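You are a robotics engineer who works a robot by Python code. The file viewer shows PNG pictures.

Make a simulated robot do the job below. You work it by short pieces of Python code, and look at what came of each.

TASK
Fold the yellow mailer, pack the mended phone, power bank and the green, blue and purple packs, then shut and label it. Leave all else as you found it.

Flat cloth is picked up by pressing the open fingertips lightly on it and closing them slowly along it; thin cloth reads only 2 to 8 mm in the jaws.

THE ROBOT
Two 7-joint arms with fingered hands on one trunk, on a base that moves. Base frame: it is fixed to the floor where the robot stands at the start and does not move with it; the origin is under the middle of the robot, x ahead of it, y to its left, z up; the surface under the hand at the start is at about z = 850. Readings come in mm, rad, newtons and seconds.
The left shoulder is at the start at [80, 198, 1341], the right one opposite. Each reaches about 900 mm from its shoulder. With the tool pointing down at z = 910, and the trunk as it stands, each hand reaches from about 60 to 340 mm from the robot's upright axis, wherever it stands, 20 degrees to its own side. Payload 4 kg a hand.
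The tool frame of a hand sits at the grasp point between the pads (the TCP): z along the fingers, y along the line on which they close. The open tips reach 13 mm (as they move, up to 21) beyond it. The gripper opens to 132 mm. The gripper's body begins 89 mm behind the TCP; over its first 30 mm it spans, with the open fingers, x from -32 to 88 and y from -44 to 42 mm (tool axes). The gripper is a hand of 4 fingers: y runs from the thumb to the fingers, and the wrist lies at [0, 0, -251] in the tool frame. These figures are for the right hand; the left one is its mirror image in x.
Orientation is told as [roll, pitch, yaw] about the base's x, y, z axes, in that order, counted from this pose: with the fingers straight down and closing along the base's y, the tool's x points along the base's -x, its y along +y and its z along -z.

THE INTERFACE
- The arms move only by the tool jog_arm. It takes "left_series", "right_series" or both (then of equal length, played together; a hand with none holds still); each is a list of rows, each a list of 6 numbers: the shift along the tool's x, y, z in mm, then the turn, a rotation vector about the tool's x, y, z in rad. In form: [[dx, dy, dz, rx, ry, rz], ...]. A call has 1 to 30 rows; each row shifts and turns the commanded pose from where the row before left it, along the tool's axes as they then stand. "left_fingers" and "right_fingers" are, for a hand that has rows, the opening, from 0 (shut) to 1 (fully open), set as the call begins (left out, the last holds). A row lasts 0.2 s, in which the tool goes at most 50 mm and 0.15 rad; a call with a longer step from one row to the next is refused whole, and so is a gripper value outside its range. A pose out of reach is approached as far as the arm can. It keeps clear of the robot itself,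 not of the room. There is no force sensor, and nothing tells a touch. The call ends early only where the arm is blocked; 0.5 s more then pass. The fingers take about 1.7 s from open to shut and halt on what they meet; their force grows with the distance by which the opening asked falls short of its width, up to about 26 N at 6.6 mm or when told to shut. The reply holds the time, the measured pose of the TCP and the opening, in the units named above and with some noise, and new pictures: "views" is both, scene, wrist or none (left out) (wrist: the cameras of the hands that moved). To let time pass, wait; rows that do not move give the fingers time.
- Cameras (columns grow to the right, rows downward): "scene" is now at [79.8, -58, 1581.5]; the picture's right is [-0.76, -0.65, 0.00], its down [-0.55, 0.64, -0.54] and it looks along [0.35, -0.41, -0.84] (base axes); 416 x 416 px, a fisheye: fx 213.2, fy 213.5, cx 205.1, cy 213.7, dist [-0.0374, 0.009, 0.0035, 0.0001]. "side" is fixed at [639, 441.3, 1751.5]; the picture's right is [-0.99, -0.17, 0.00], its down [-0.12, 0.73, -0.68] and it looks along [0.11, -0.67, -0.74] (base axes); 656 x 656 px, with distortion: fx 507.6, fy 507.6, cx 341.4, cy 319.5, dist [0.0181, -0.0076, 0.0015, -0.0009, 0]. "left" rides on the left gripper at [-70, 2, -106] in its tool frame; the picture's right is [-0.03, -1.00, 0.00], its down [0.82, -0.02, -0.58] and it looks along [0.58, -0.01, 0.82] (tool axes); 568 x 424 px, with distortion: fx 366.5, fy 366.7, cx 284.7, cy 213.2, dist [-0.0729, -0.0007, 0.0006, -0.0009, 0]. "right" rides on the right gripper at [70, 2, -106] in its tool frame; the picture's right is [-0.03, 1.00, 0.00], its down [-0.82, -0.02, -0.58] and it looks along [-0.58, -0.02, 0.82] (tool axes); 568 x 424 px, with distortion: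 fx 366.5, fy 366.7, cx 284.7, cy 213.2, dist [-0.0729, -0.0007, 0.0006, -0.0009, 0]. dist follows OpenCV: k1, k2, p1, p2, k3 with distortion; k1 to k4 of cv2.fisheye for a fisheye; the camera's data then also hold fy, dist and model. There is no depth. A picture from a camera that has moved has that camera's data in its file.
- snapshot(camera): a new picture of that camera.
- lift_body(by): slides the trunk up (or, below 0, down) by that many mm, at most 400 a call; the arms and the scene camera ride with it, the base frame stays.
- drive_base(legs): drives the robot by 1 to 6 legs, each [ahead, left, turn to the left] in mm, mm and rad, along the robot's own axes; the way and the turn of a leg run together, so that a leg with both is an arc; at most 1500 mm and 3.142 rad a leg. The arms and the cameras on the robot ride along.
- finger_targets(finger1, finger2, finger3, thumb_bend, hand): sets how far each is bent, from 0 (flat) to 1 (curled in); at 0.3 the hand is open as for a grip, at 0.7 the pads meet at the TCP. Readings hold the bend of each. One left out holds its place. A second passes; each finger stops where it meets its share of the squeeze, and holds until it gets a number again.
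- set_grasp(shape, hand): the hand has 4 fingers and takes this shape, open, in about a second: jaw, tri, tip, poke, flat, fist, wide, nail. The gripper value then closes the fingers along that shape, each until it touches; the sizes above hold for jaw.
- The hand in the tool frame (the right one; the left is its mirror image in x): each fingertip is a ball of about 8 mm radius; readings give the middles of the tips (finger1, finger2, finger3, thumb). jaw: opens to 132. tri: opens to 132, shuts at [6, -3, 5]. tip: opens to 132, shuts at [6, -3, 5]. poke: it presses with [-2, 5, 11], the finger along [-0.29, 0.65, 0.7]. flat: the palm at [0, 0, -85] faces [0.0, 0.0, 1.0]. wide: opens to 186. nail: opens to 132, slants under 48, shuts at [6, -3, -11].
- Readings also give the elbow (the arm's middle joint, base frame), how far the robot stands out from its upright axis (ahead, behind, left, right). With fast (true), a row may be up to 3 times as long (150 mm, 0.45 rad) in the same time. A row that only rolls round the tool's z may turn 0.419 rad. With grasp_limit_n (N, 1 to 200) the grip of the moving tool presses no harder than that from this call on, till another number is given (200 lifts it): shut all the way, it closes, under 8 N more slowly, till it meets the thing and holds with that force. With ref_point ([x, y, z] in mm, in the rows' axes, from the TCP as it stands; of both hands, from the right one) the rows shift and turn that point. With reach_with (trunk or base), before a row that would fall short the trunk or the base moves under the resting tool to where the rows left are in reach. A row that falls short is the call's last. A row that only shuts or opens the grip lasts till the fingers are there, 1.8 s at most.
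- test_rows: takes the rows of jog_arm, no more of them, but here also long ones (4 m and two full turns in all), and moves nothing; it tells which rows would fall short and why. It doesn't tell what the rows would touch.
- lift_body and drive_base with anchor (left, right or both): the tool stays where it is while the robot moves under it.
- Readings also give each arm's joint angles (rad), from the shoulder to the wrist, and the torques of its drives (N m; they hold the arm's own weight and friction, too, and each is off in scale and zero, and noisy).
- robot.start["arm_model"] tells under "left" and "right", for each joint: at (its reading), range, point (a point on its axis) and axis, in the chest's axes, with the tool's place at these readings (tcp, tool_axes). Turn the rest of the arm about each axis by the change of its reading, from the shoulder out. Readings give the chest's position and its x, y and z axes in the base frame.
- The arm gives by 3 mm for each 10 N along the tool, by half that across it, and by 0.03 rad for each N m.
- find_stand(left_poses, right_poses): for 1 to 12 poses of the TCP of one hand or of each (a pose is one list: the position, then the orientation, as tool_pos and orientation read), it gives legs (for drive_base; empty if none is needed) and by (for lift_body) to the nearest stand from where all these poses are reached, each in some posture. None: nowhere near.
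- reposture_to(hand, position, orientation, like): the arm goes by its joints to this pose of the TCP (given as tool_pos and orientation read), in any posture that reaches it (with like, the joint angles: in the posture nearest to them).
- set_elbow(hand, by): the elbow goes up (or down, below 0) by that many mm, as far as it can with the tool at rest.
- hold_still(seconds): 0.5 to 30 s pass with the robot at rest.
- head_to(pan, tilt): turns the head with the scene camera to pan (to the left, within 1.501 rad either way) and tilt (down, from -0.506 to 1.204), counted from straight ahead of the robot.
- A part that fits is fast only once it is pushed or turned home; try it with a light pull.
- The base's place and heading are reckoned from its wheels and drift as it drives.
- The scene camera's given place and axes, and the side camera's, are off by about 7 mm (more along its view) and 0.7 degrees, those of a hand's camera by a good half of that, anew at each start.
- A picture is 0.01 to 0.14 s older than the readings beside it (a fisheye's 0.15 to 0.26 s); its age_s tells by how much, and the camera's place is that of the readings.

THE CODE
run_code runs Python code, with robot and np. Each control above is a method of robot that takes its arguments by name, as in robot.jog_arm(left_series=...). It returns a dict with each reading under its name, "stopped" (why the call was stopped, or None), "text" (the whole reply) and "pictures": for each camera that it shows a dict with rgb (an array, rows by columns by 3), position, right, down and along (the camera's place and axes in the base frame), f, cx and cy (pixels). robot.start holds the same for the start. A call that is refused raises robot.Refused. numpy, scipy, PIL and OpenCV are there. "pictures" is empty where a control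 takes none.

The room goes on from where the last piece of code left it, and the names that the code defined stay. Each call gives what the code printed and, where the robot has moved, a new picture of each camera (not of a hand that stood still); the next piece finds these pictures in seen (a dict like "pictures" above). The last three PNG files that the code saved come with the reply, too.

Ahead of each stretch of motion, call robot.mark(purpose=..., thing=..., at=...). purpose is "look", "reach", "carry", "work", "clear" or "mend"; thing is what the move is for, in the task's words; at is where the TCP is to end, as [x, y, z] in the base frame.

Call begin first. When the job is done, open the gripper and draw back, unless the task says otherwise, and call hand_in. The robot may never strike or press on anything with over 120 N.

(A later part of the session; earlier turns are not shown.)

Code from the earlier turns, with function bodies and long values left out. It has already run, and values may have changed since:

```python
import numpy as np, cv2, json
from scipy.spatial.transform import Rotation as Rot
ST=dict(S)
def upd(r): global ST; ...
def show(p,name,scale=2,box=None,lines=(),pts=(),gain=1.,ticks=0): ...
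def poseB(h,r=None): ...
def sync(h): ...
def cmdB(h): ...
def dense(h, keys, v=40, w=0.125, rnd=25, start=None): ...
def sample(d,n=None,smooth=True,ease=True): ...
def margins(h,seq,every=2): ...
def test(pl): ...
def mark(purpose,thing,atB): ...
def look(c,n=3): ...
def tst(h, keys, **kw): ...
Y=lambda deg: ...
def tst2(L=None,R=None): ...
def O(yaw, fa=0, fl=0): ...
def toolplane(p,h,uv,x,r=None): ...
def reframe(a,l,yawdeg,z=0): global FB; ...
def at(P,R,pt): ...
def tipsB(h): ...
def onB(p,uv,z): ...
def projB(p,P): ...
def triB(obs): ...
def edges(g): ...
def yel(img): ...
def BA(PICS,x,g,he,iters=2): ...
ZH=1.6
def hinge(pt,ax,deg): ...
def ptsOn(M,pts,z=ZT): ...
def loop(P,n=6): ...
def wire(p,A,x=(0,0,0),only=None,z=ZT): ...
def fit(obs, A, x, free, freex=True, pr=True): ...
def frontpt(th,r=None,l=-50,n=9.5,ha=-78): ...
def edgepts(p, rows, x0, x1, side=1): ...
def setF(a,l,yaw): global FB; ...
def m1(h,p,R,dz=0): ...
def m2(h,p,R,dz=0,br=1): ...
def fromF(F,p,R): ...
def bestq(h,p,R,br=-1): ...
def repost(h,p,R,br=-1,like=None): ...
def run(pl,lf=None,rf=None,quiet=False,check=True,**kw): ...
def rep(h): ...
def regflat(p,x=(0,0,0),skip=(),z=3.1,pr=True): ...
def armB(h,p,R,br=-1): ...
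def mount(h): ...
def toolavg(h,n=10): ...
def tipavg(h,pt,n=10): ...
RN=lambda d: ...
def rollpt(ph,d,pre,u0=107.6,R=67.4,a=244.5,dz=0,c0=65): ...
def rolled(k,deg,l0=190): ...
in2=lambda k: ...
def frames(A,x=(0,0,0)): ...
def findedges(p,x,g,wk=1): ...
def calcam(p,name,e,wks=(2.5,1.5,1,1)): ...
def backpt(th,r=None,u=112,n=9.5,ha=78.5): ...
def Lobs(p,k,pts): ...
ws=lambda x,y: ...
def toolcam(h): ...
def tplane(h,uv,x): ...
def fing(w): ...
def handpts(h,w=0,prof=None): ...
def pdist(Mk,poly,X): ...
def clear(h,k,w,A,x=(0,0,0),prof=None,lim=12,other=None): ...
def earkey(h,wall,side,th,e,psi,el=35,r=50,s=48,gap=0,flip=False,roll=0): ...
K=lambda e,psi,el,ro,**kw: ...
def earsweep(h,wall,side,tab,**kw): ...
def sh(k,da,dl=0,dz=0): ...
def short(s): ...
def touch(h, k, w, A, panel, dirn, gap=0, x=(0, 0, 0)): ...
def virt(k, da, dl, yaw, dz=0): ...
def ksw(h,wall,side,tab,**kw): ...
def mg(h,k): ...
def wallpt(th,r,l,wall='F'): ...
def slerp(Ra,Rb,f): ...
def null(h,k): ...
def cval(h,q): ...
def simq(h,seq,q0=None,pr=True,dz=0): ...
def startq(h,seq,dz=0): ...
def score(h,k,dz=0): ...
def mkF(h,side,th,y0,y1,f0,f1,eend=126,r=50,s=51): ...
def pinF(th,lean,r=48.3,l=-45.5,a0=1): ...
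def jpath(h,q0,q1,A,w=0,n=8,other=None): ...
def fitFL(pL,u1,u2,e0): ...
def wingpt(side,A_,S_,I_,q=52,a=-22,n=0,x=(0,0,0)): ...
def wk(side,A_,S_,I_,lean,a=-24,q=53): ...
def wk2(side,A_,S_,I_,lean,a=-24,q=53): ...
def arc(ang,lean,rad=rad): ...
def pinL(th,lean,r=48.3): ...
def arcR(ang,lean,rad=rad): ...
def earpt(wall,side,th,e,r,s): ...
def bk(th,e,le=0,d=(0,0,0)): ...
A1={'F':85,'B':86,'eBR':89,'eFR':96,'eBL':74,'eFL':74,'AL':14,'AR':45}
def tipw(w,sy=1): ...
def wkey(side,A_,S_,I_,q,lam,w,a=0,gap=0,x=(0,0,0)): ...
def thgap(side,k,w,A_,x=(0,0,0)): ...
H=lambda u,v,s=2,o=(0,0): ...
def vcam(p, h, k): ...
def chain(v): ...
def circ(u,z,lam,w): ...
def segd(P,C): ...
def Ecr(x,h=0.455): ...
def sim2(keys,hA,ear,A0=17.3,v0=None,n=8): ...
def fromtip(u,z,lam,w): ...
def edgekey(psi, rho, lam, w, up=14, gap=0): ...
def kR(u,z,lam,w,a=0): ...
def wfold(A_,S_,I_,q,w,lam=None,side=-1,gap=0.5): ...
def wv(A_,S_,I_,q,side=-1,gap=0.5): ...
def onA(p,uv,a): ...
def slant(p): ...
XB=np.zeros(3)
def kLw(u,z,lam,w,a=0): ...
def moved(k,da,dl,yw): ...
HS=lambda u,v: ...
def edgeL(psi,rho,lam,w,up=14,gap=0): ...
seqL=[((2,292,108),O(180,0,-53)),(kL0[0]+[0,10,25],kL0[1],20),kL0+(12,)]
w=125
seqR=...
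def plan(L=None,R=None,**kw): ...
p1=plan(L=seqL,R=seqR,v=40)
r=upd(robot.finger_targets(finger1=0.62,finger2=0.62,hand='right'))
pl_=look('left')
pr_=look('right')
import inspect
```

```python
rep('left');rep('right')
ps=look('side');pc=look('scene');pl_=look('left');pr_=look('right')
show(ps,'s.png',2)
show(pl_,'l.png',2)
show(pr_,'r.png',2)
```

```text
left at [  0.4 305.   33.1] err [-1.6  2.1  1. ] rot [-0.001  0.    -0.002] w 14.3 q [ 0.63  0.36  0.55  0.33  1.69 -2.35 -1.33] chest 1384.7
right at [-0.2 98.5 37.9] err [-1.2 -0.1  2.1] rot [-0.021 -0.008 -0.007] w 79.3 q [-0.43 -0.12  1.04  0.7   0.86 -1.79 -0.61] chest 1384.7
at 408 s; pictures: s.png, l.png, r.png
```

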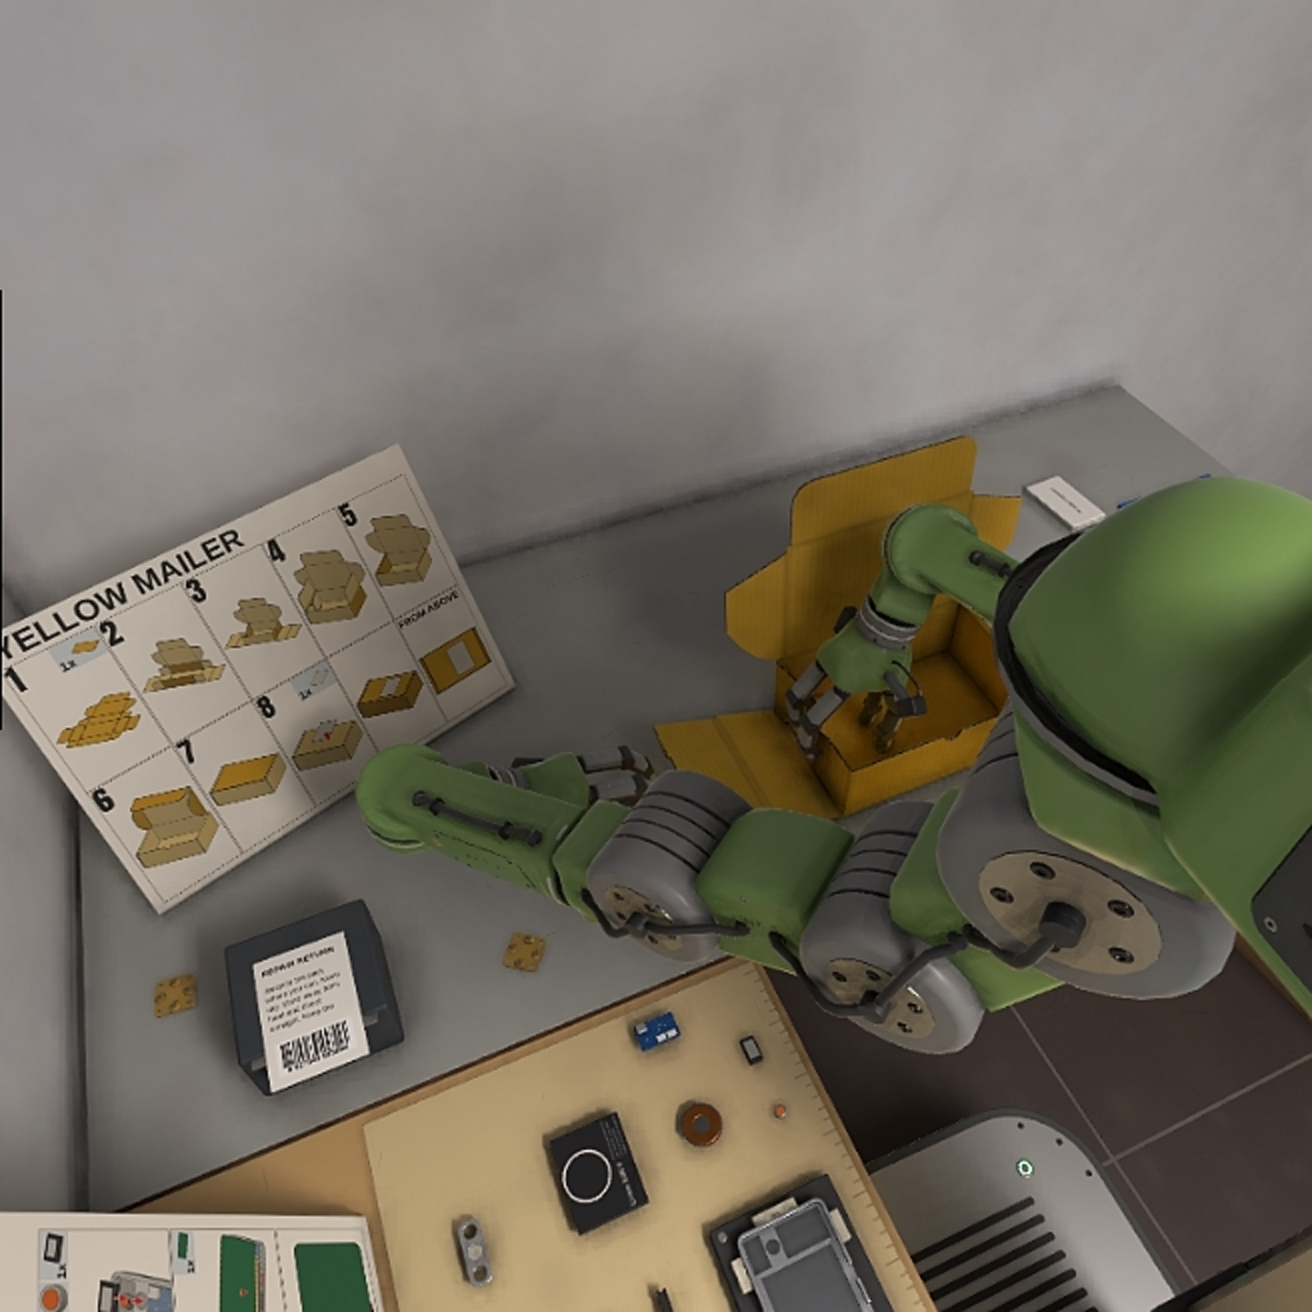

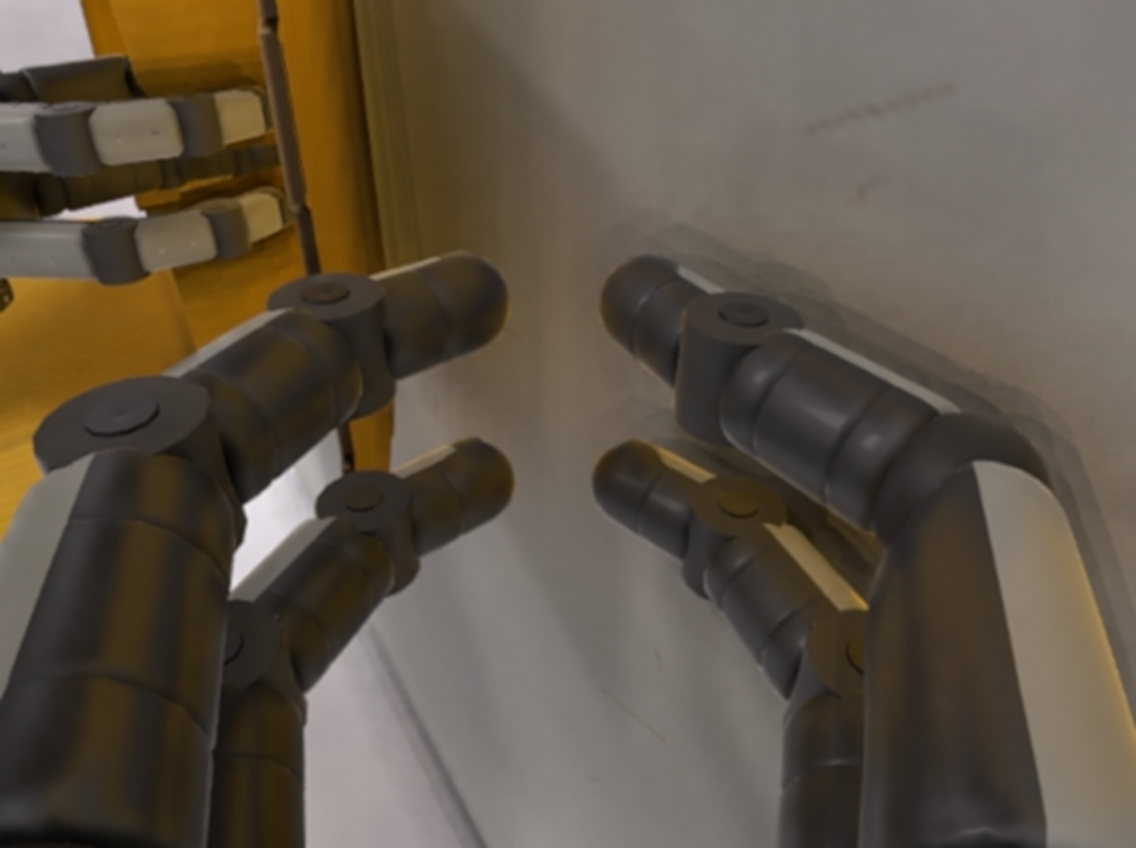

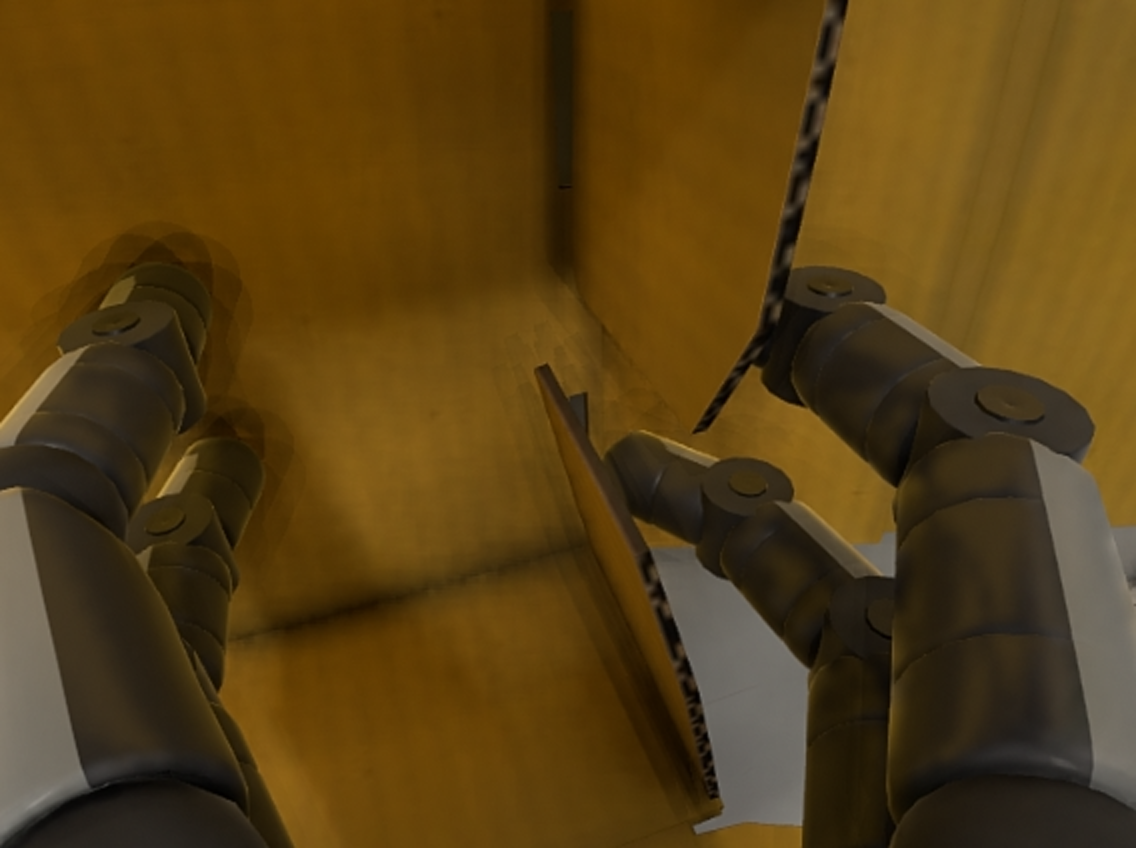

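```python
Acur={**A1,'AL':21.5,'eFL':94,'eBL':103}
show(pl_,'l.png',2,lines=wire(pl_,Acur,XB,only=['AL','SL','IL','eFL','eBL'],z=ZH))
keys=[(21.5,160,14,13),(27,159.3,14,13),(33,158.5,14,13),(40,157,14,13),(47,155.5,14,13),(54,153.5,14,13)]
seq=[]
for psi,rho,w,up in keys:
    k=edgeL(psi,rho,58,w,up);seq.append(k)
    print(psi,k[0].round(1),clear('left',k,w,{**Acur,'AL':psi},XB,other=(cmdB('right'),80)))
simq('left',seq)
print(cmdB('left')[0], tipsB('left').round(1), tipsB('right').round(1))
```

```text
21.5 [  2.  284.1  33.4] IL:f1.0.5 0.3, table:th.1 7.6
27 [  2.  277.2  47.1] IL:f2.0.5 -0.1
33 [  2.  268.2  61.1] IL:f1.0.75 -0.5
40 [  2.  255.5  75.7] IL:f1.0.75 -1.6
47 [  2.  241.3  88.5] IL:f1.0.75 -2.0
54 [  2.  225.4  98.9] IL:f1.0.75 -1.6
left margin 0.31 0.32 0.33 0.34 0.37 0.39 
   body 244 233 222 210 200 190 
   end [ 0.48 -0.04  1.06  0.43  1.83 -2.4  -1.03]
[  2.         302.89061392  32.1415051 ] [[-18.2 293.2  43.2]
 [ 18.3 292.6  43. ]
 [ 17.8 308.   17.6]
 [-18.9 308.8  17. ]] [[-18.4 123.6  40.1]
 [ 18.1 122.4  39.9]
 [ 17.1  33.2  10.4]
 [-19.3  33.1  10.5]]
at 408 s; pictures: l.png
```

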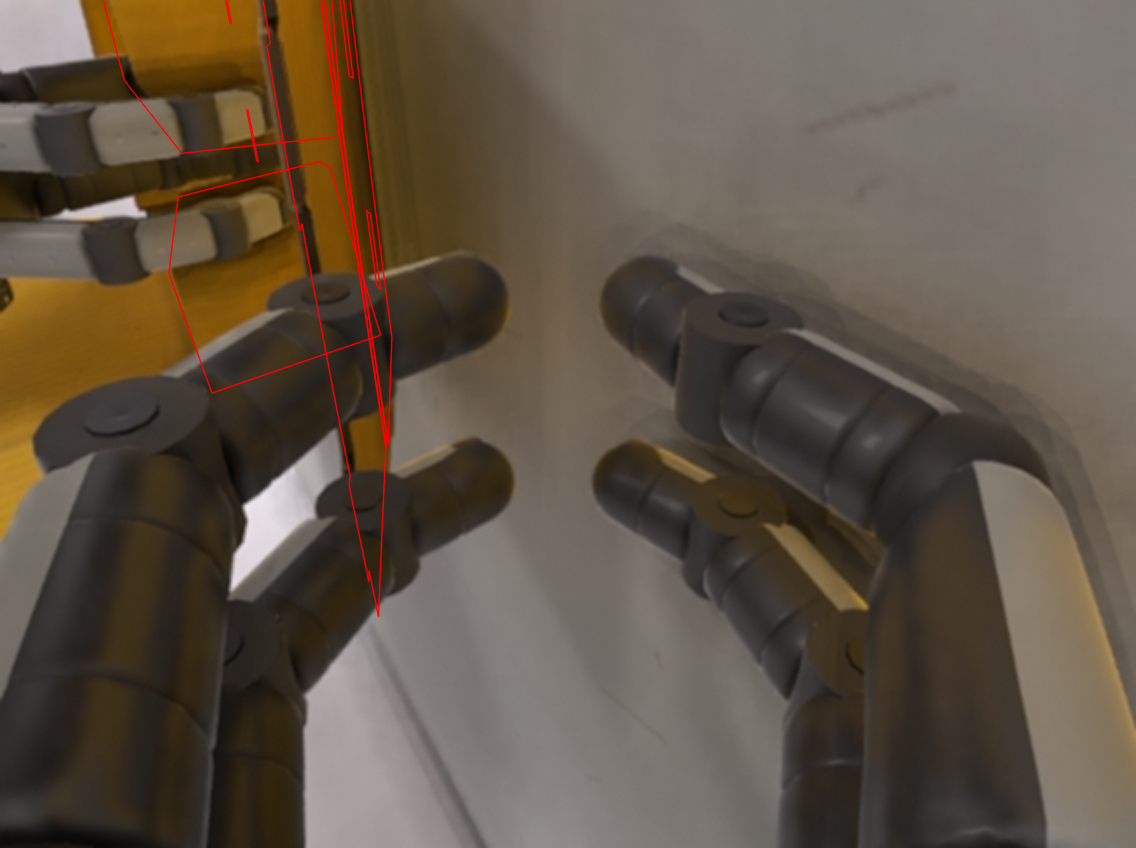

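```python
k0=edgeL(21.5,160,58,14,13);k0=(k0[0]+[0,1.0,-1.2],k0[1])
ks=[k0]+[edgeL(psi,rho,58,14,13) for psi,rho in [(27,159.3),(33,158.5),(40,157)]]
mark('work','yellow mailer: left wing',ks[-1][0])
pl=plan(L=ks,v=12)
print(len(pl['left']))
run(pl)
pl_=look('left');ps=look('side')
Acur={**A1,'AL':40,'eFL':94,'eBL':103}
show(pl_,'l.png',2,lines=wire(pl_,Acur,XB,only=['AL','SL','IL'],z=ZH))
show(ps,'s.png',4,box=(260,230,520,440),lines=wire(ps,Acur,XB,only=['AL','SL','IL','F'],z=ZH))
```

```text
8
left at [  0.3 256.7  75.2] err [-1.7  1.2 -0.5] rot [-0.001  0.    -0.002] w 14.3 q [ 0.55  0.06  0.93  0.38  1.8  -2.42 -1.12] chest 1384.7
at 411 s; pictures: scene, left, side, l.png, s.png
```

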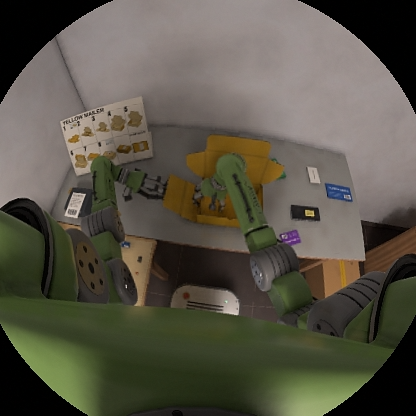

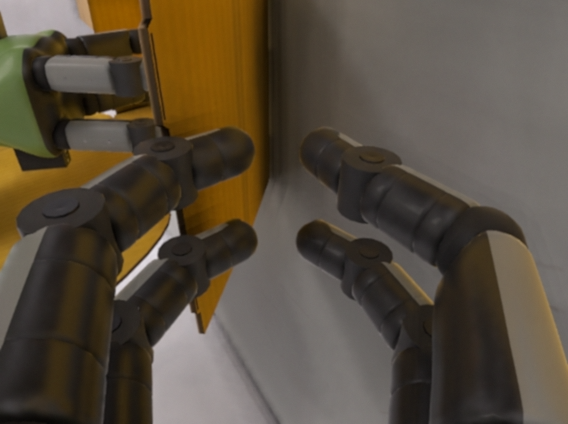

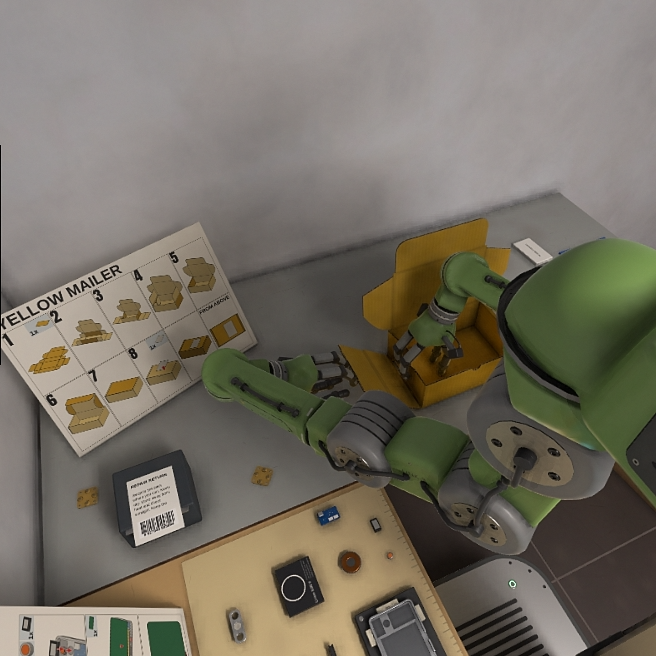

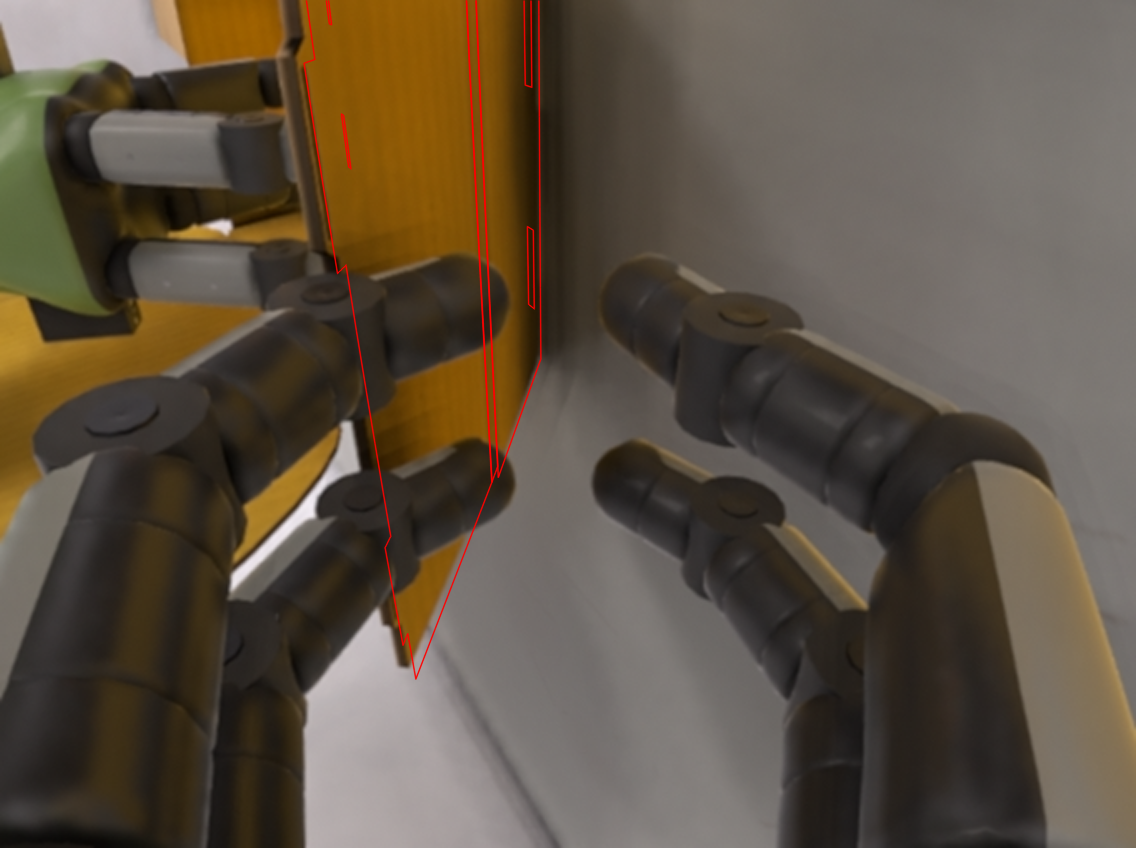

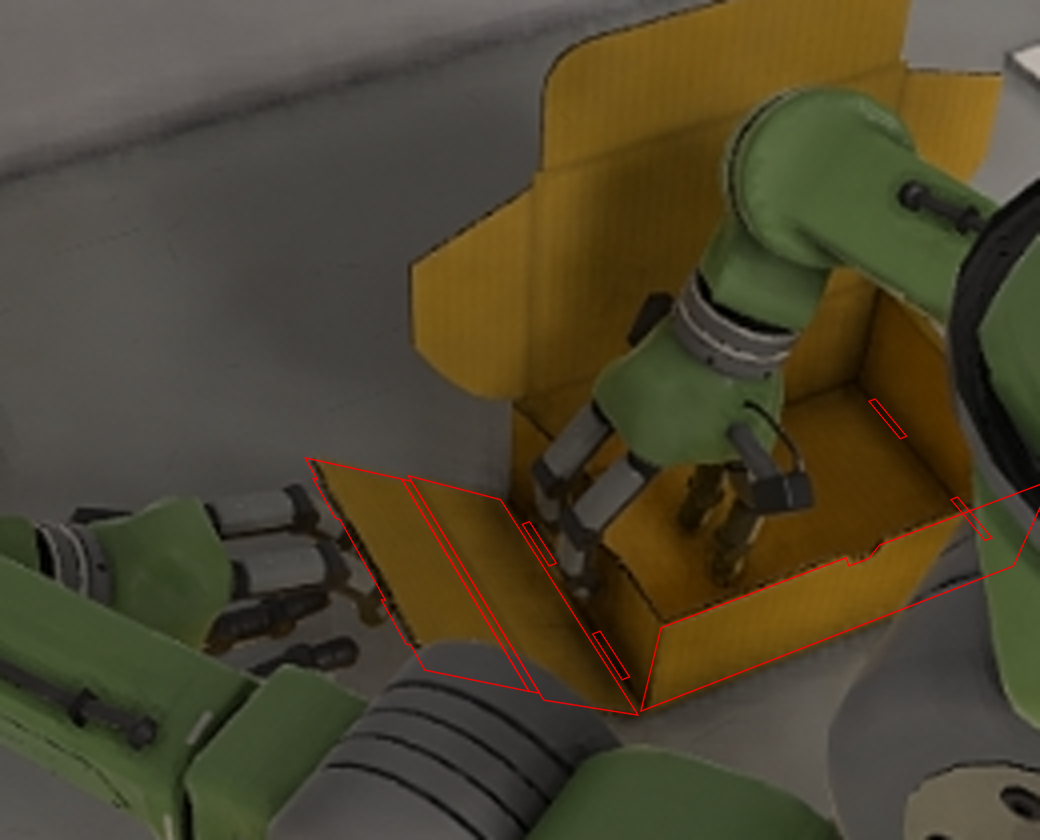

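```python
ks=[edgeL(psi,rho,58,14,13) for psi,rho in [(47,155.5),(54,153.5)]]
mark('work','yellow mailer: left wing',ks[-1][0])
run(plan(L=ks,v=14))
mark('clear','yellow mailer: left ears',cmdB('right')[0])
r=upd(robot.finger_targets(finger1=0.55,finger2=0.55,hand='right'))
print(tipsB('right').round(1))
pl_=look('left');ps=look('side');pr_=look('right')
Acur={**A1,'AL':55,'eFL':88,'eBL':88}
show(pl_,'l.png',2,lines=wire(pl_,Acur,XB,only=['AL','SL','IL'],z=ZH))
show(pr_,'r.png',2,lines=wire(pr_,Acur,XB+[0,-3,0],only=['AL','SL','eFL','eBL'],z=ZH))
show(ps,'s.png',4,box=(260,230,520,440),lines=wire(ps,Acur,XB,only=['AL','SL','IL','F'],z=ZH))
```

```text
left at [ -0.3 225.9 100.1] err [-2.3  0.4  1.2] rot [-0.001  0.    -0.002] w 13.9 q [ 0.49 -0.06  1.08  0.43  1.84 -2.41 -1.03] chest 1384.7
[[-17.7 130.7  43.7]
 [ 17.9 132.1  46.9]
 [ 17.2  32.9  10.4]
 [-19.   33.8  10.5]]
at 414 s; pictures: scene, right, left, side, l.png, r.png, s.png
```

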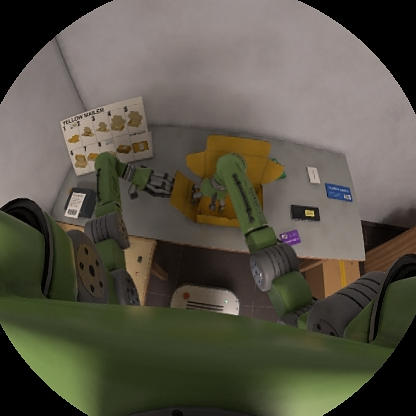

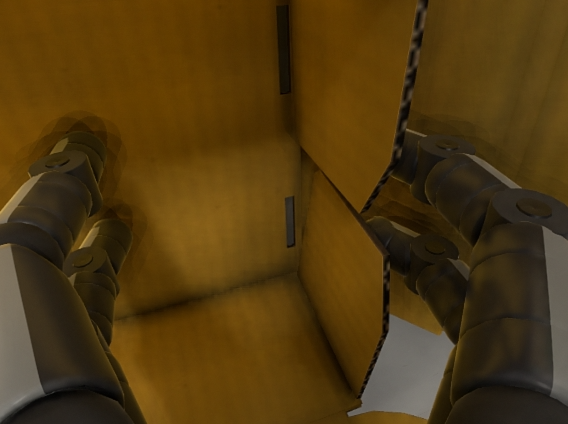

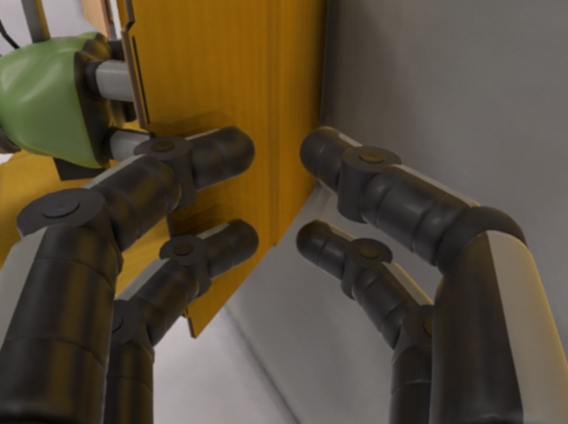

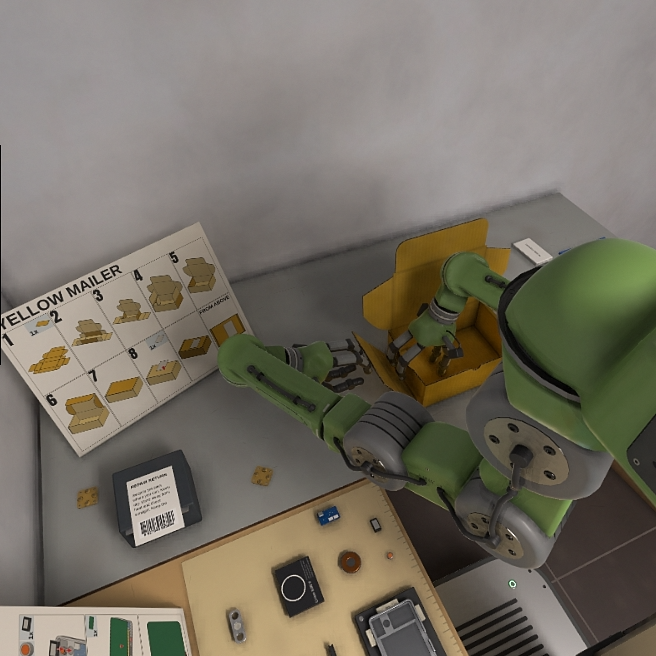

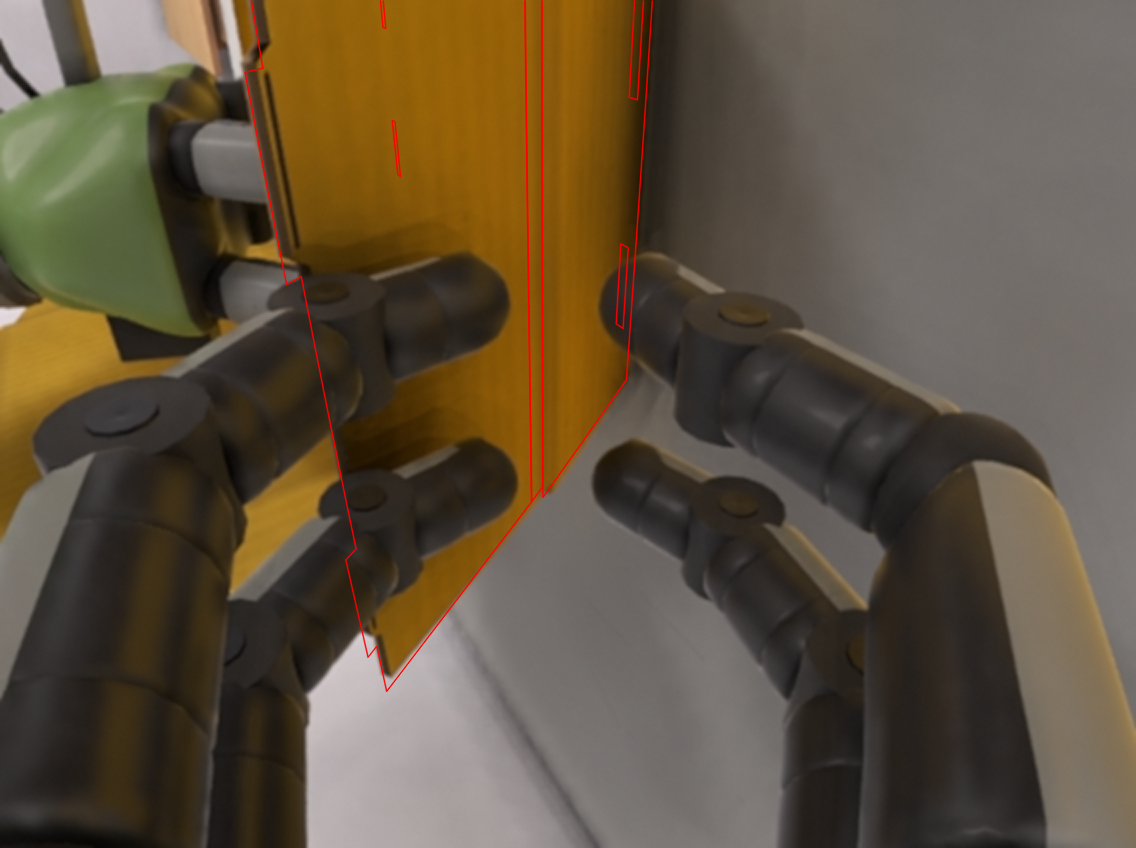

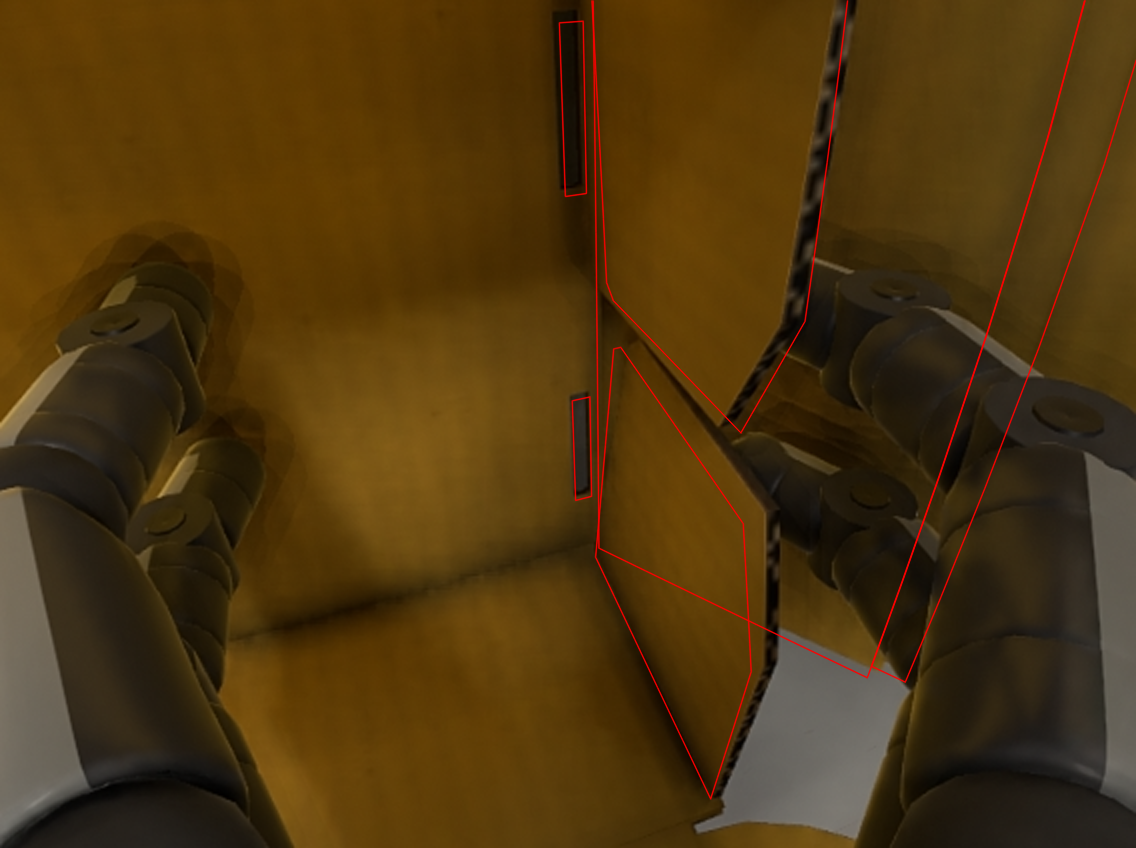

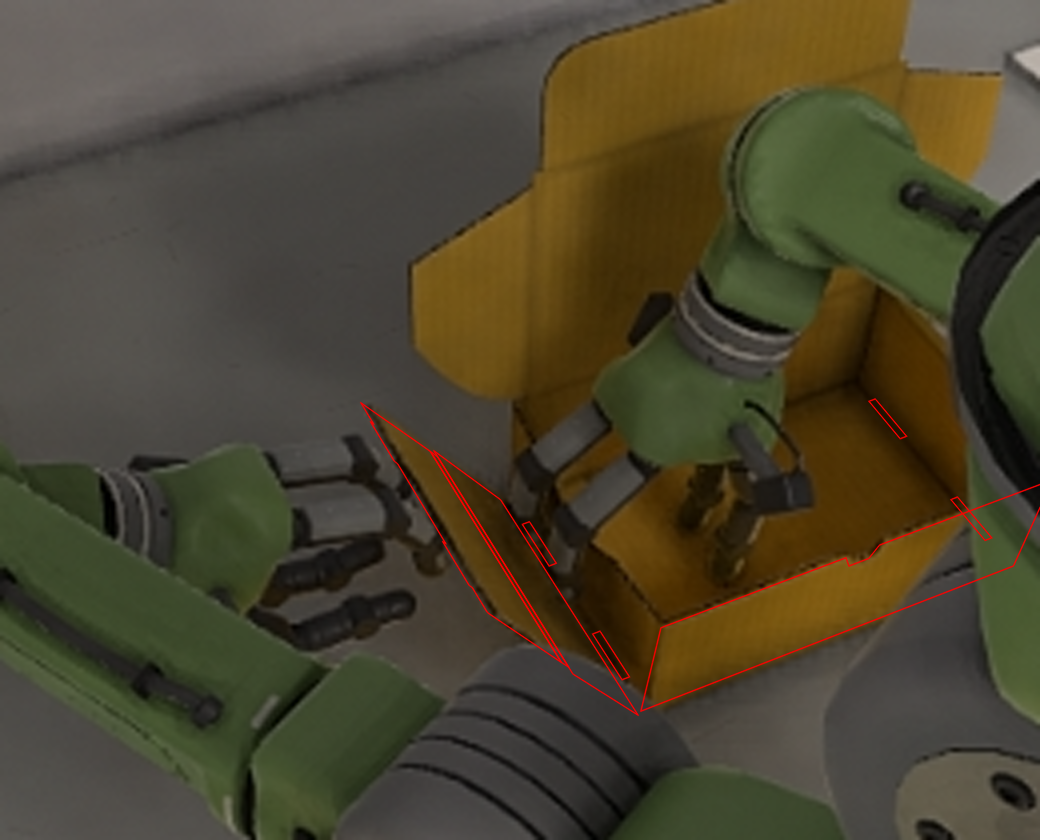

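```python
Acur={**A1,'AL':55,'eFL':89,'eBL':84.5}
R20=O(0,0,20);R15=O(0,0,15)
ks=[(np.array([1,101.5,43.]),R20),(np.array([1,103.5,62.]),R20),(np.array([1,101,86.]),R20)]
prof={'f1':fing(50),'f2':fing(50),'f3':fing(122),'th':fing(122)}
for k in ks: print(k[0],clear('right',k,0,Acur,XB+[0,-3,0],prof=prof,other=(cmdB('left'),14)))
hold=at(np.array([1,-30,10.5-4]),R15,(0,-4.3,5))
print(hold[0])
ks2=[(np.array([1,60,92.]),R20),(np.array([1,0,75.]),R15),(hold[0]+[0,0,22],R15),hold]
for k in ks2: print(k[0],clear('right',k,0,Acur,XB+[0,-3,0],other=(cmdB('left'),14)))
simq('right',ks+ks2)
```

```text
[  1.  101.5  43. ] AL:f1.0 3.5, base:f3.0 3.8, eBL:f2.0.75 4.8, table:f3.0 6.7, eFL:f1.0.75 9.9
[  1.  103.5  62. ] eBL:f2.0 6.9
[  1. 101.  86.] 
[  1.         -27.14061417  12.44255103]
[ 1. 60. 92.] 
[ 1.  0. 75.] 
[  1.         -27.14061417  34.44255103] 
[  1.         -27.14061417  12.44255103] base:f3.0 -5.4, table:f3.0 -2.5
right margin 0.63 0.57 0.50 0.44 0.43 0.54 0.60 
   body 192 192 190 183 177 176 178 
   end [-0.18 -0.22  1.06  0.75  0.86 -1.88 -0.82]
at 414 s; pictures: none, as the robot has not moved
```

```python
mark('clear','yellow mailer: left ears',ks[-1][0])
run(plan(R=ks,v=16),quiet=True)
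mark('reach','yellow mailer: hold the floor',hold[0])
run(plan(R=[ks2[0]+(25,),ks2[1]+(25,),ks2[2]+(22,),hold+(8,)],v=22),rf=0)
print(tipsB('right').round(1))
pl_=look('left');ps=look('side');pr_=look('right')
show(pl_,'l.png',2,lines=wire(pl_,Acur,XB,only=['AL','SL','IL'],z=ZH))
show(pr_,'r.png',2,lines=wire(pr_,Acur,XB+[0,-3,0],only=['AL','SL','eFL','eBL'],z=ZH))
show(ps,'s.png',4,box=(260,230,520,440),lines=wire(ps,Acur,XB,only=['AL','SL','IL','F'],z=ZH))
```

```text
right at [  1.6 -30.7  22.2] err [ 0.6 -3.5  9.8] rot [-0.03  -0.02  -0.006] w 15.9 q [-0.19 -0.25  1.09  0.77  0.83 -1.89 -0.79] chest 1385.4
[[-16.3 -25.8  17.9]
 [ 19.6 -25.3  18.4]
 [ 20.  -63.1  12. ]
 [-17.2 -46.   12.7]]
at 419 s; pictures: scene, right, side, l.png, r.png, s.png
```

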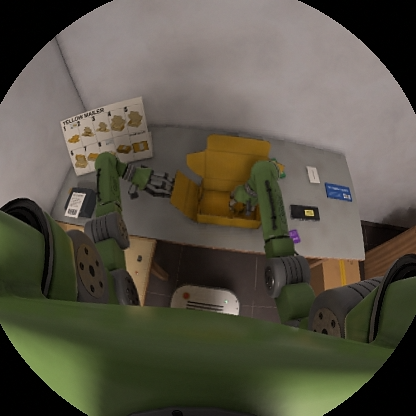

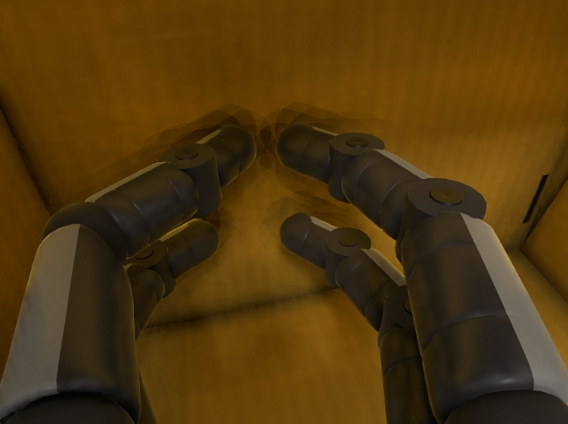

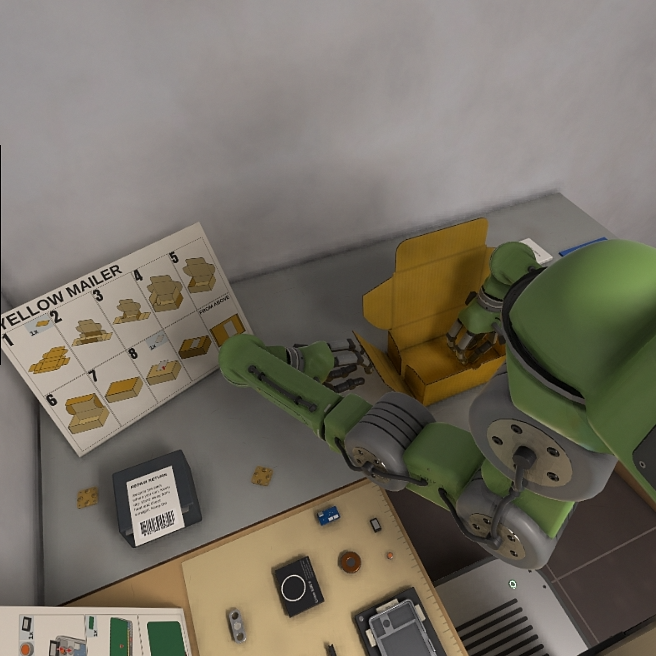

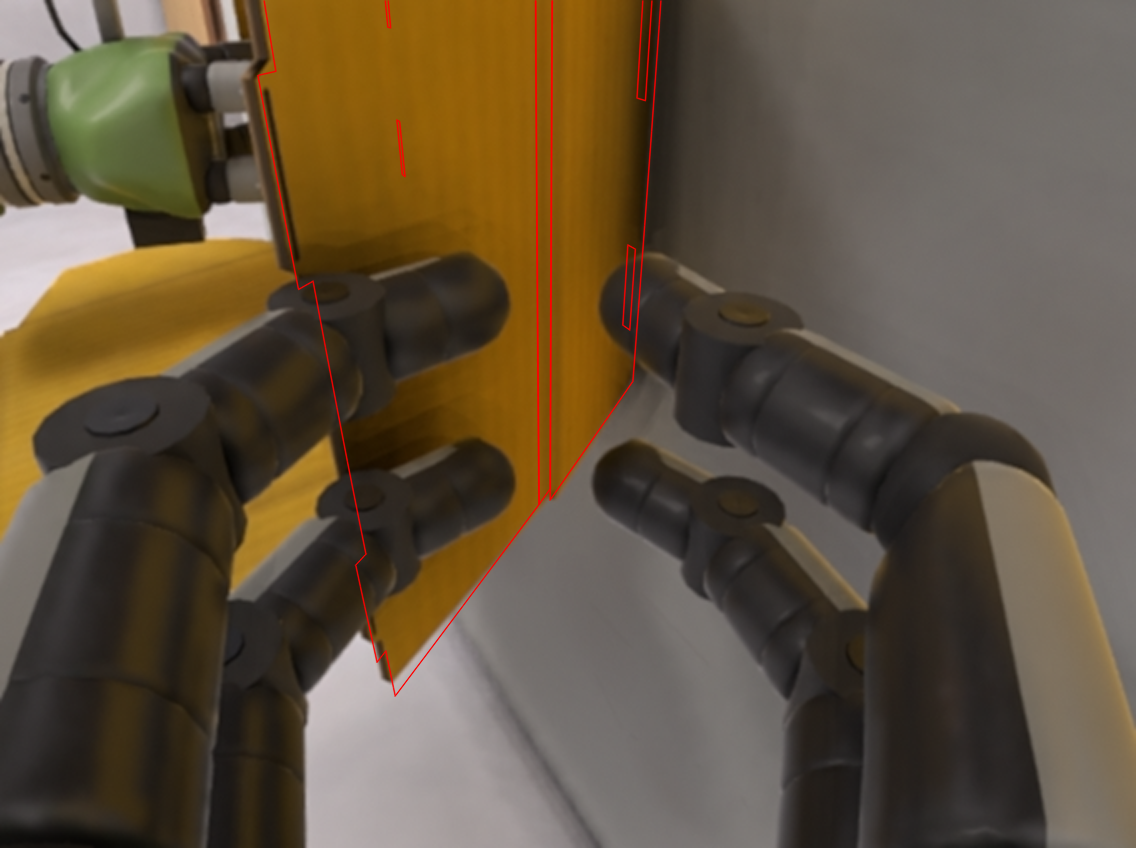

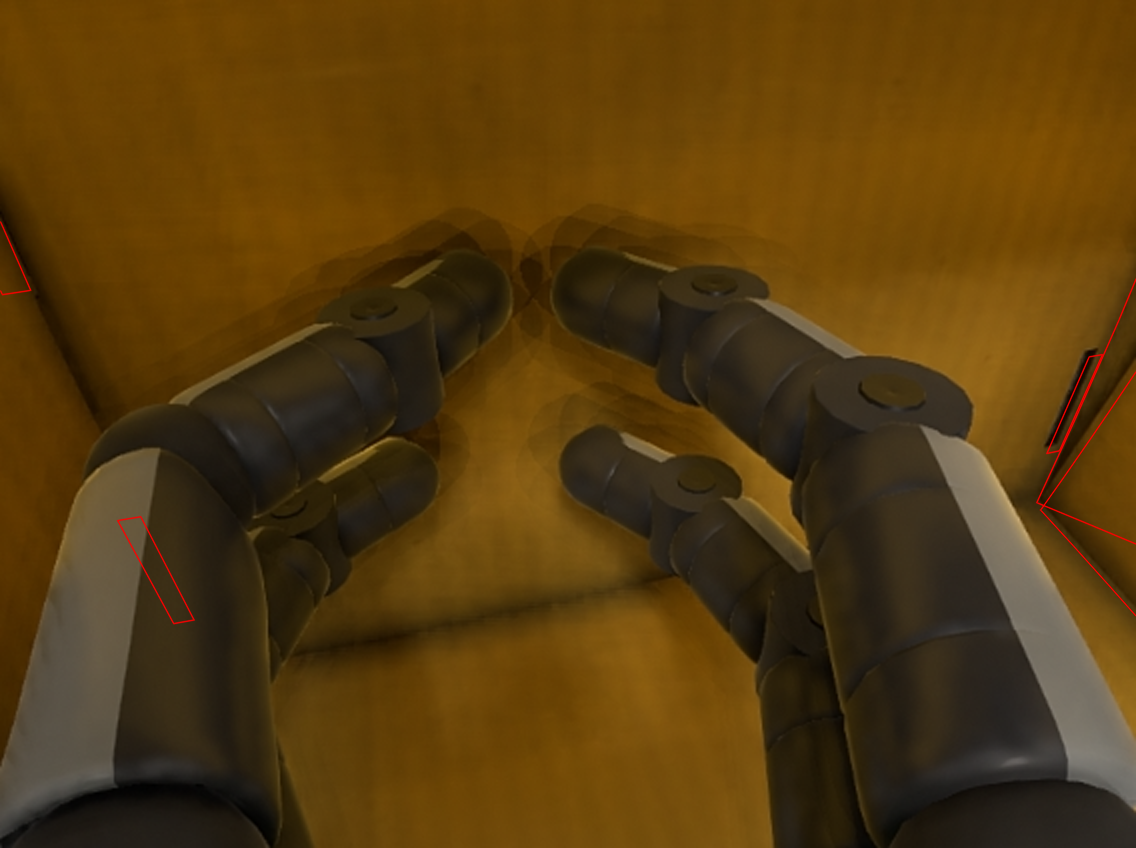

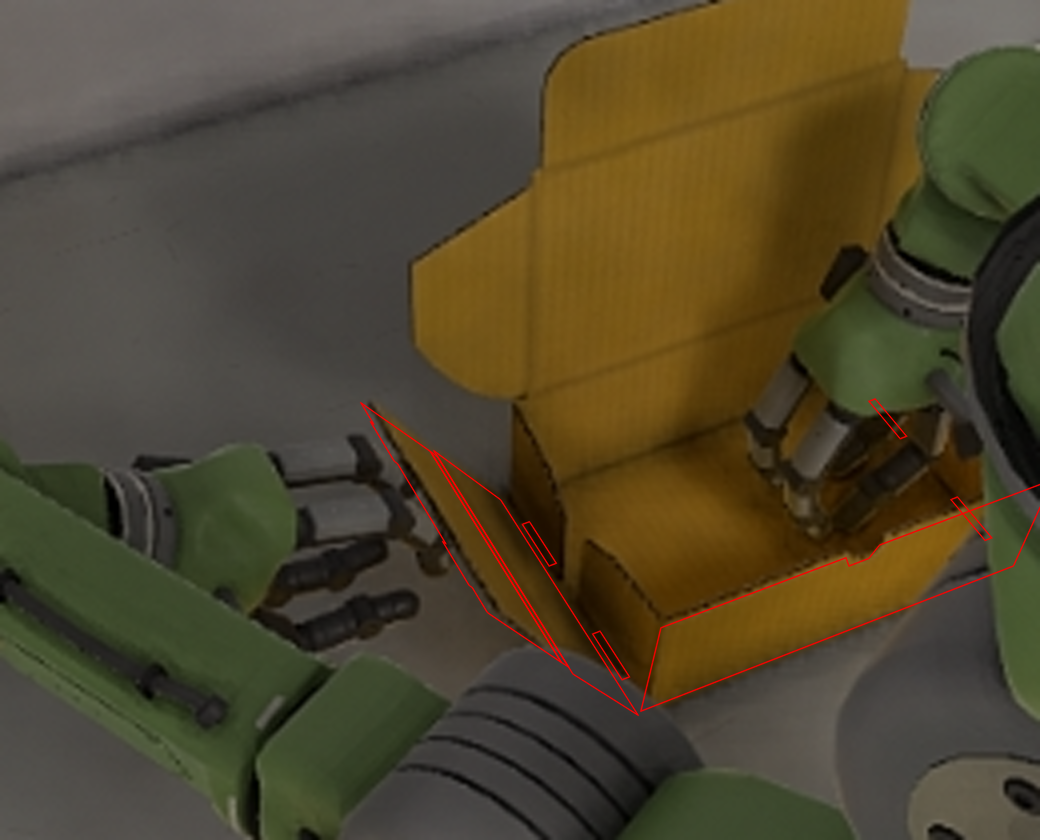

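```python
print(ST['right_bend'],ST['right_fingertips'])
XB=np.array([1.5,0,0.])
kk=[kLw(183,129,58,62),kLw(160,137,58,62),kLw(136,140,57,62)]
for args in [(89,13,11,52,62,56),(89.5,24,21,51,62,53),(89.5,34,29,50,62,None),(89.5,42,36,49,62,None),(89.5,49,43,48,62,None)]:
    kk.append(wfold(*args,side=+1))
AA=[(67,0,0),(77,0,0),(86,1,1),(89,13,11),(89.5,24,21),(89.5,34,29),(89.5,42,36),(89.5,49,43)]
for k,a_ in zip(kk,AA):
    print(k[0].round(1),clear('left',k,62,{**A1,'AL':a_[0],'SL':a_[1],'IL':a_[2],'eFL':90,'eBL':90},XB,other=(poseB('right'),16)))
simq('left',kk)
```

```text
[0.71, 0.71, 0.55, 0.64] [[18.0, 3.7, 4.9], [-17.9, 4.4, 5.3], [-18.4, -33.9, 2.9], [18.9, -17.1, 5.3]]
(89, 24) lam 56 [  2. 134. 109.] [21.5 73. ]
(89.5, 45) lam 53 [  2. 116. 101.] [ 6.  66.4]
(89.5, 63) lam 47 [  2. 106.  92.] [ 0.5 59.8]
(89.5, 78) lam 40 [  2. 103.  84.] [ 0.5 54.6]
(89.5, 92) lam 36 [  2. 101.  73.] [ 0.5 46.2]
[  3.5 208.1  97. ] IL:f1.0 -0.4
[  3.5 185.1 105. ] IL:f1.0 -0.2
[  3.5 161.7 108.4] IL:f1.0 -0.6
[  2.7 132.5 108. ] IL:f1.0 -1.4
[  2.7 114.5 100.4] IL:f1.0 -1.3, AL:f3.0 4.7, eBL:f3.0 7.7, eFL:th.0 7.7, SL:f3.0 10.8
[  2.7 105.3  91.4] IL:f1.0 -1.1, AL:f3.0 -0.8, eBL:f3.0 2.2, eFL:th.0 2.2
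[  2.7 101.5  83.1] IL:f1.0 -0.8, AL:f3.0 -0.8, eBL:f3.0 2.2, eFL:th.0 2.2
[ 2.7 99.6 72.9] AL:f3.0 -0.8, IL:f1.0 -0.6, eBL:f3.0 2.1, eFL:th.0 2.1
left margin 0.42 0.46 0.51 0.50 0.50 0.48 0.46 0.46 
   body 187 178 170 164 161 159 159 160 
   end [ 0.05 -0.32  1.2   0.74  1.28 -1.99 -0.91]
at 419 s; pictures: none, as the robot has not moved
```

```python
mark('work','yellow mailer: left wing',kk[2][0])
r=upd(robot.finger_targets(finger3=0.55,thumb_bend=0.64,hand='right'))
c,C=cmdB('right')
run(plan(L=kk[:3],R=[(c-5.5*C[:,2],C)],v=14),lf=62/132)
print(tipsB('right').round(1),tipsB('left').round(1))
pl_=look('left');ps=look('side')
Acur={**A1,'AL':86,'SL':1,'IL':1,'eFL':90,'eBL':90,'F':90}
show(pl_,'l.png',2,lines=wire(pl_,Acur,XB,only=['AL','SL','IL'],z=ZH))
show(ps,'s.png',4,box=(260,230,520,440),lines=wire(ps,Acur,XB,only=['AL','SL','IL','F'],z=ZH))
```

```text
left at [  2.5 162.7 110.5] err [-1.   1.1  2.1] rot [-0.005  0.    -0.001] w 61.7 q [ 0.35 -0.21  1.16  0.55  1.78 -2.26 -0.99] chest 1385.7
right at [  2.8 -30.7  24. ] err [ 1.8 -2.1  6.2] rot [-0.013 -0.013  0.001] w 12.4 q [-0.18 -0.25  1.1   0.77  0.86 -1.91 -0.8 ] chest 1385.7
[[-15.2 -25.9  19.9]
 [ 20.7 -25.1  20.2]
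 [ 21.2 -62.4  10.7]
 [-14.6 -51.8  11.5]] [[-15.5 138.4 140.5]
 [ 20.2 136.7 139.9]
 [ 20.7 179.1  74.5]
 [-16.2 180.1  74.4]]
at 422 s; pictures: scene, right, left, side, l.png, s.png
```

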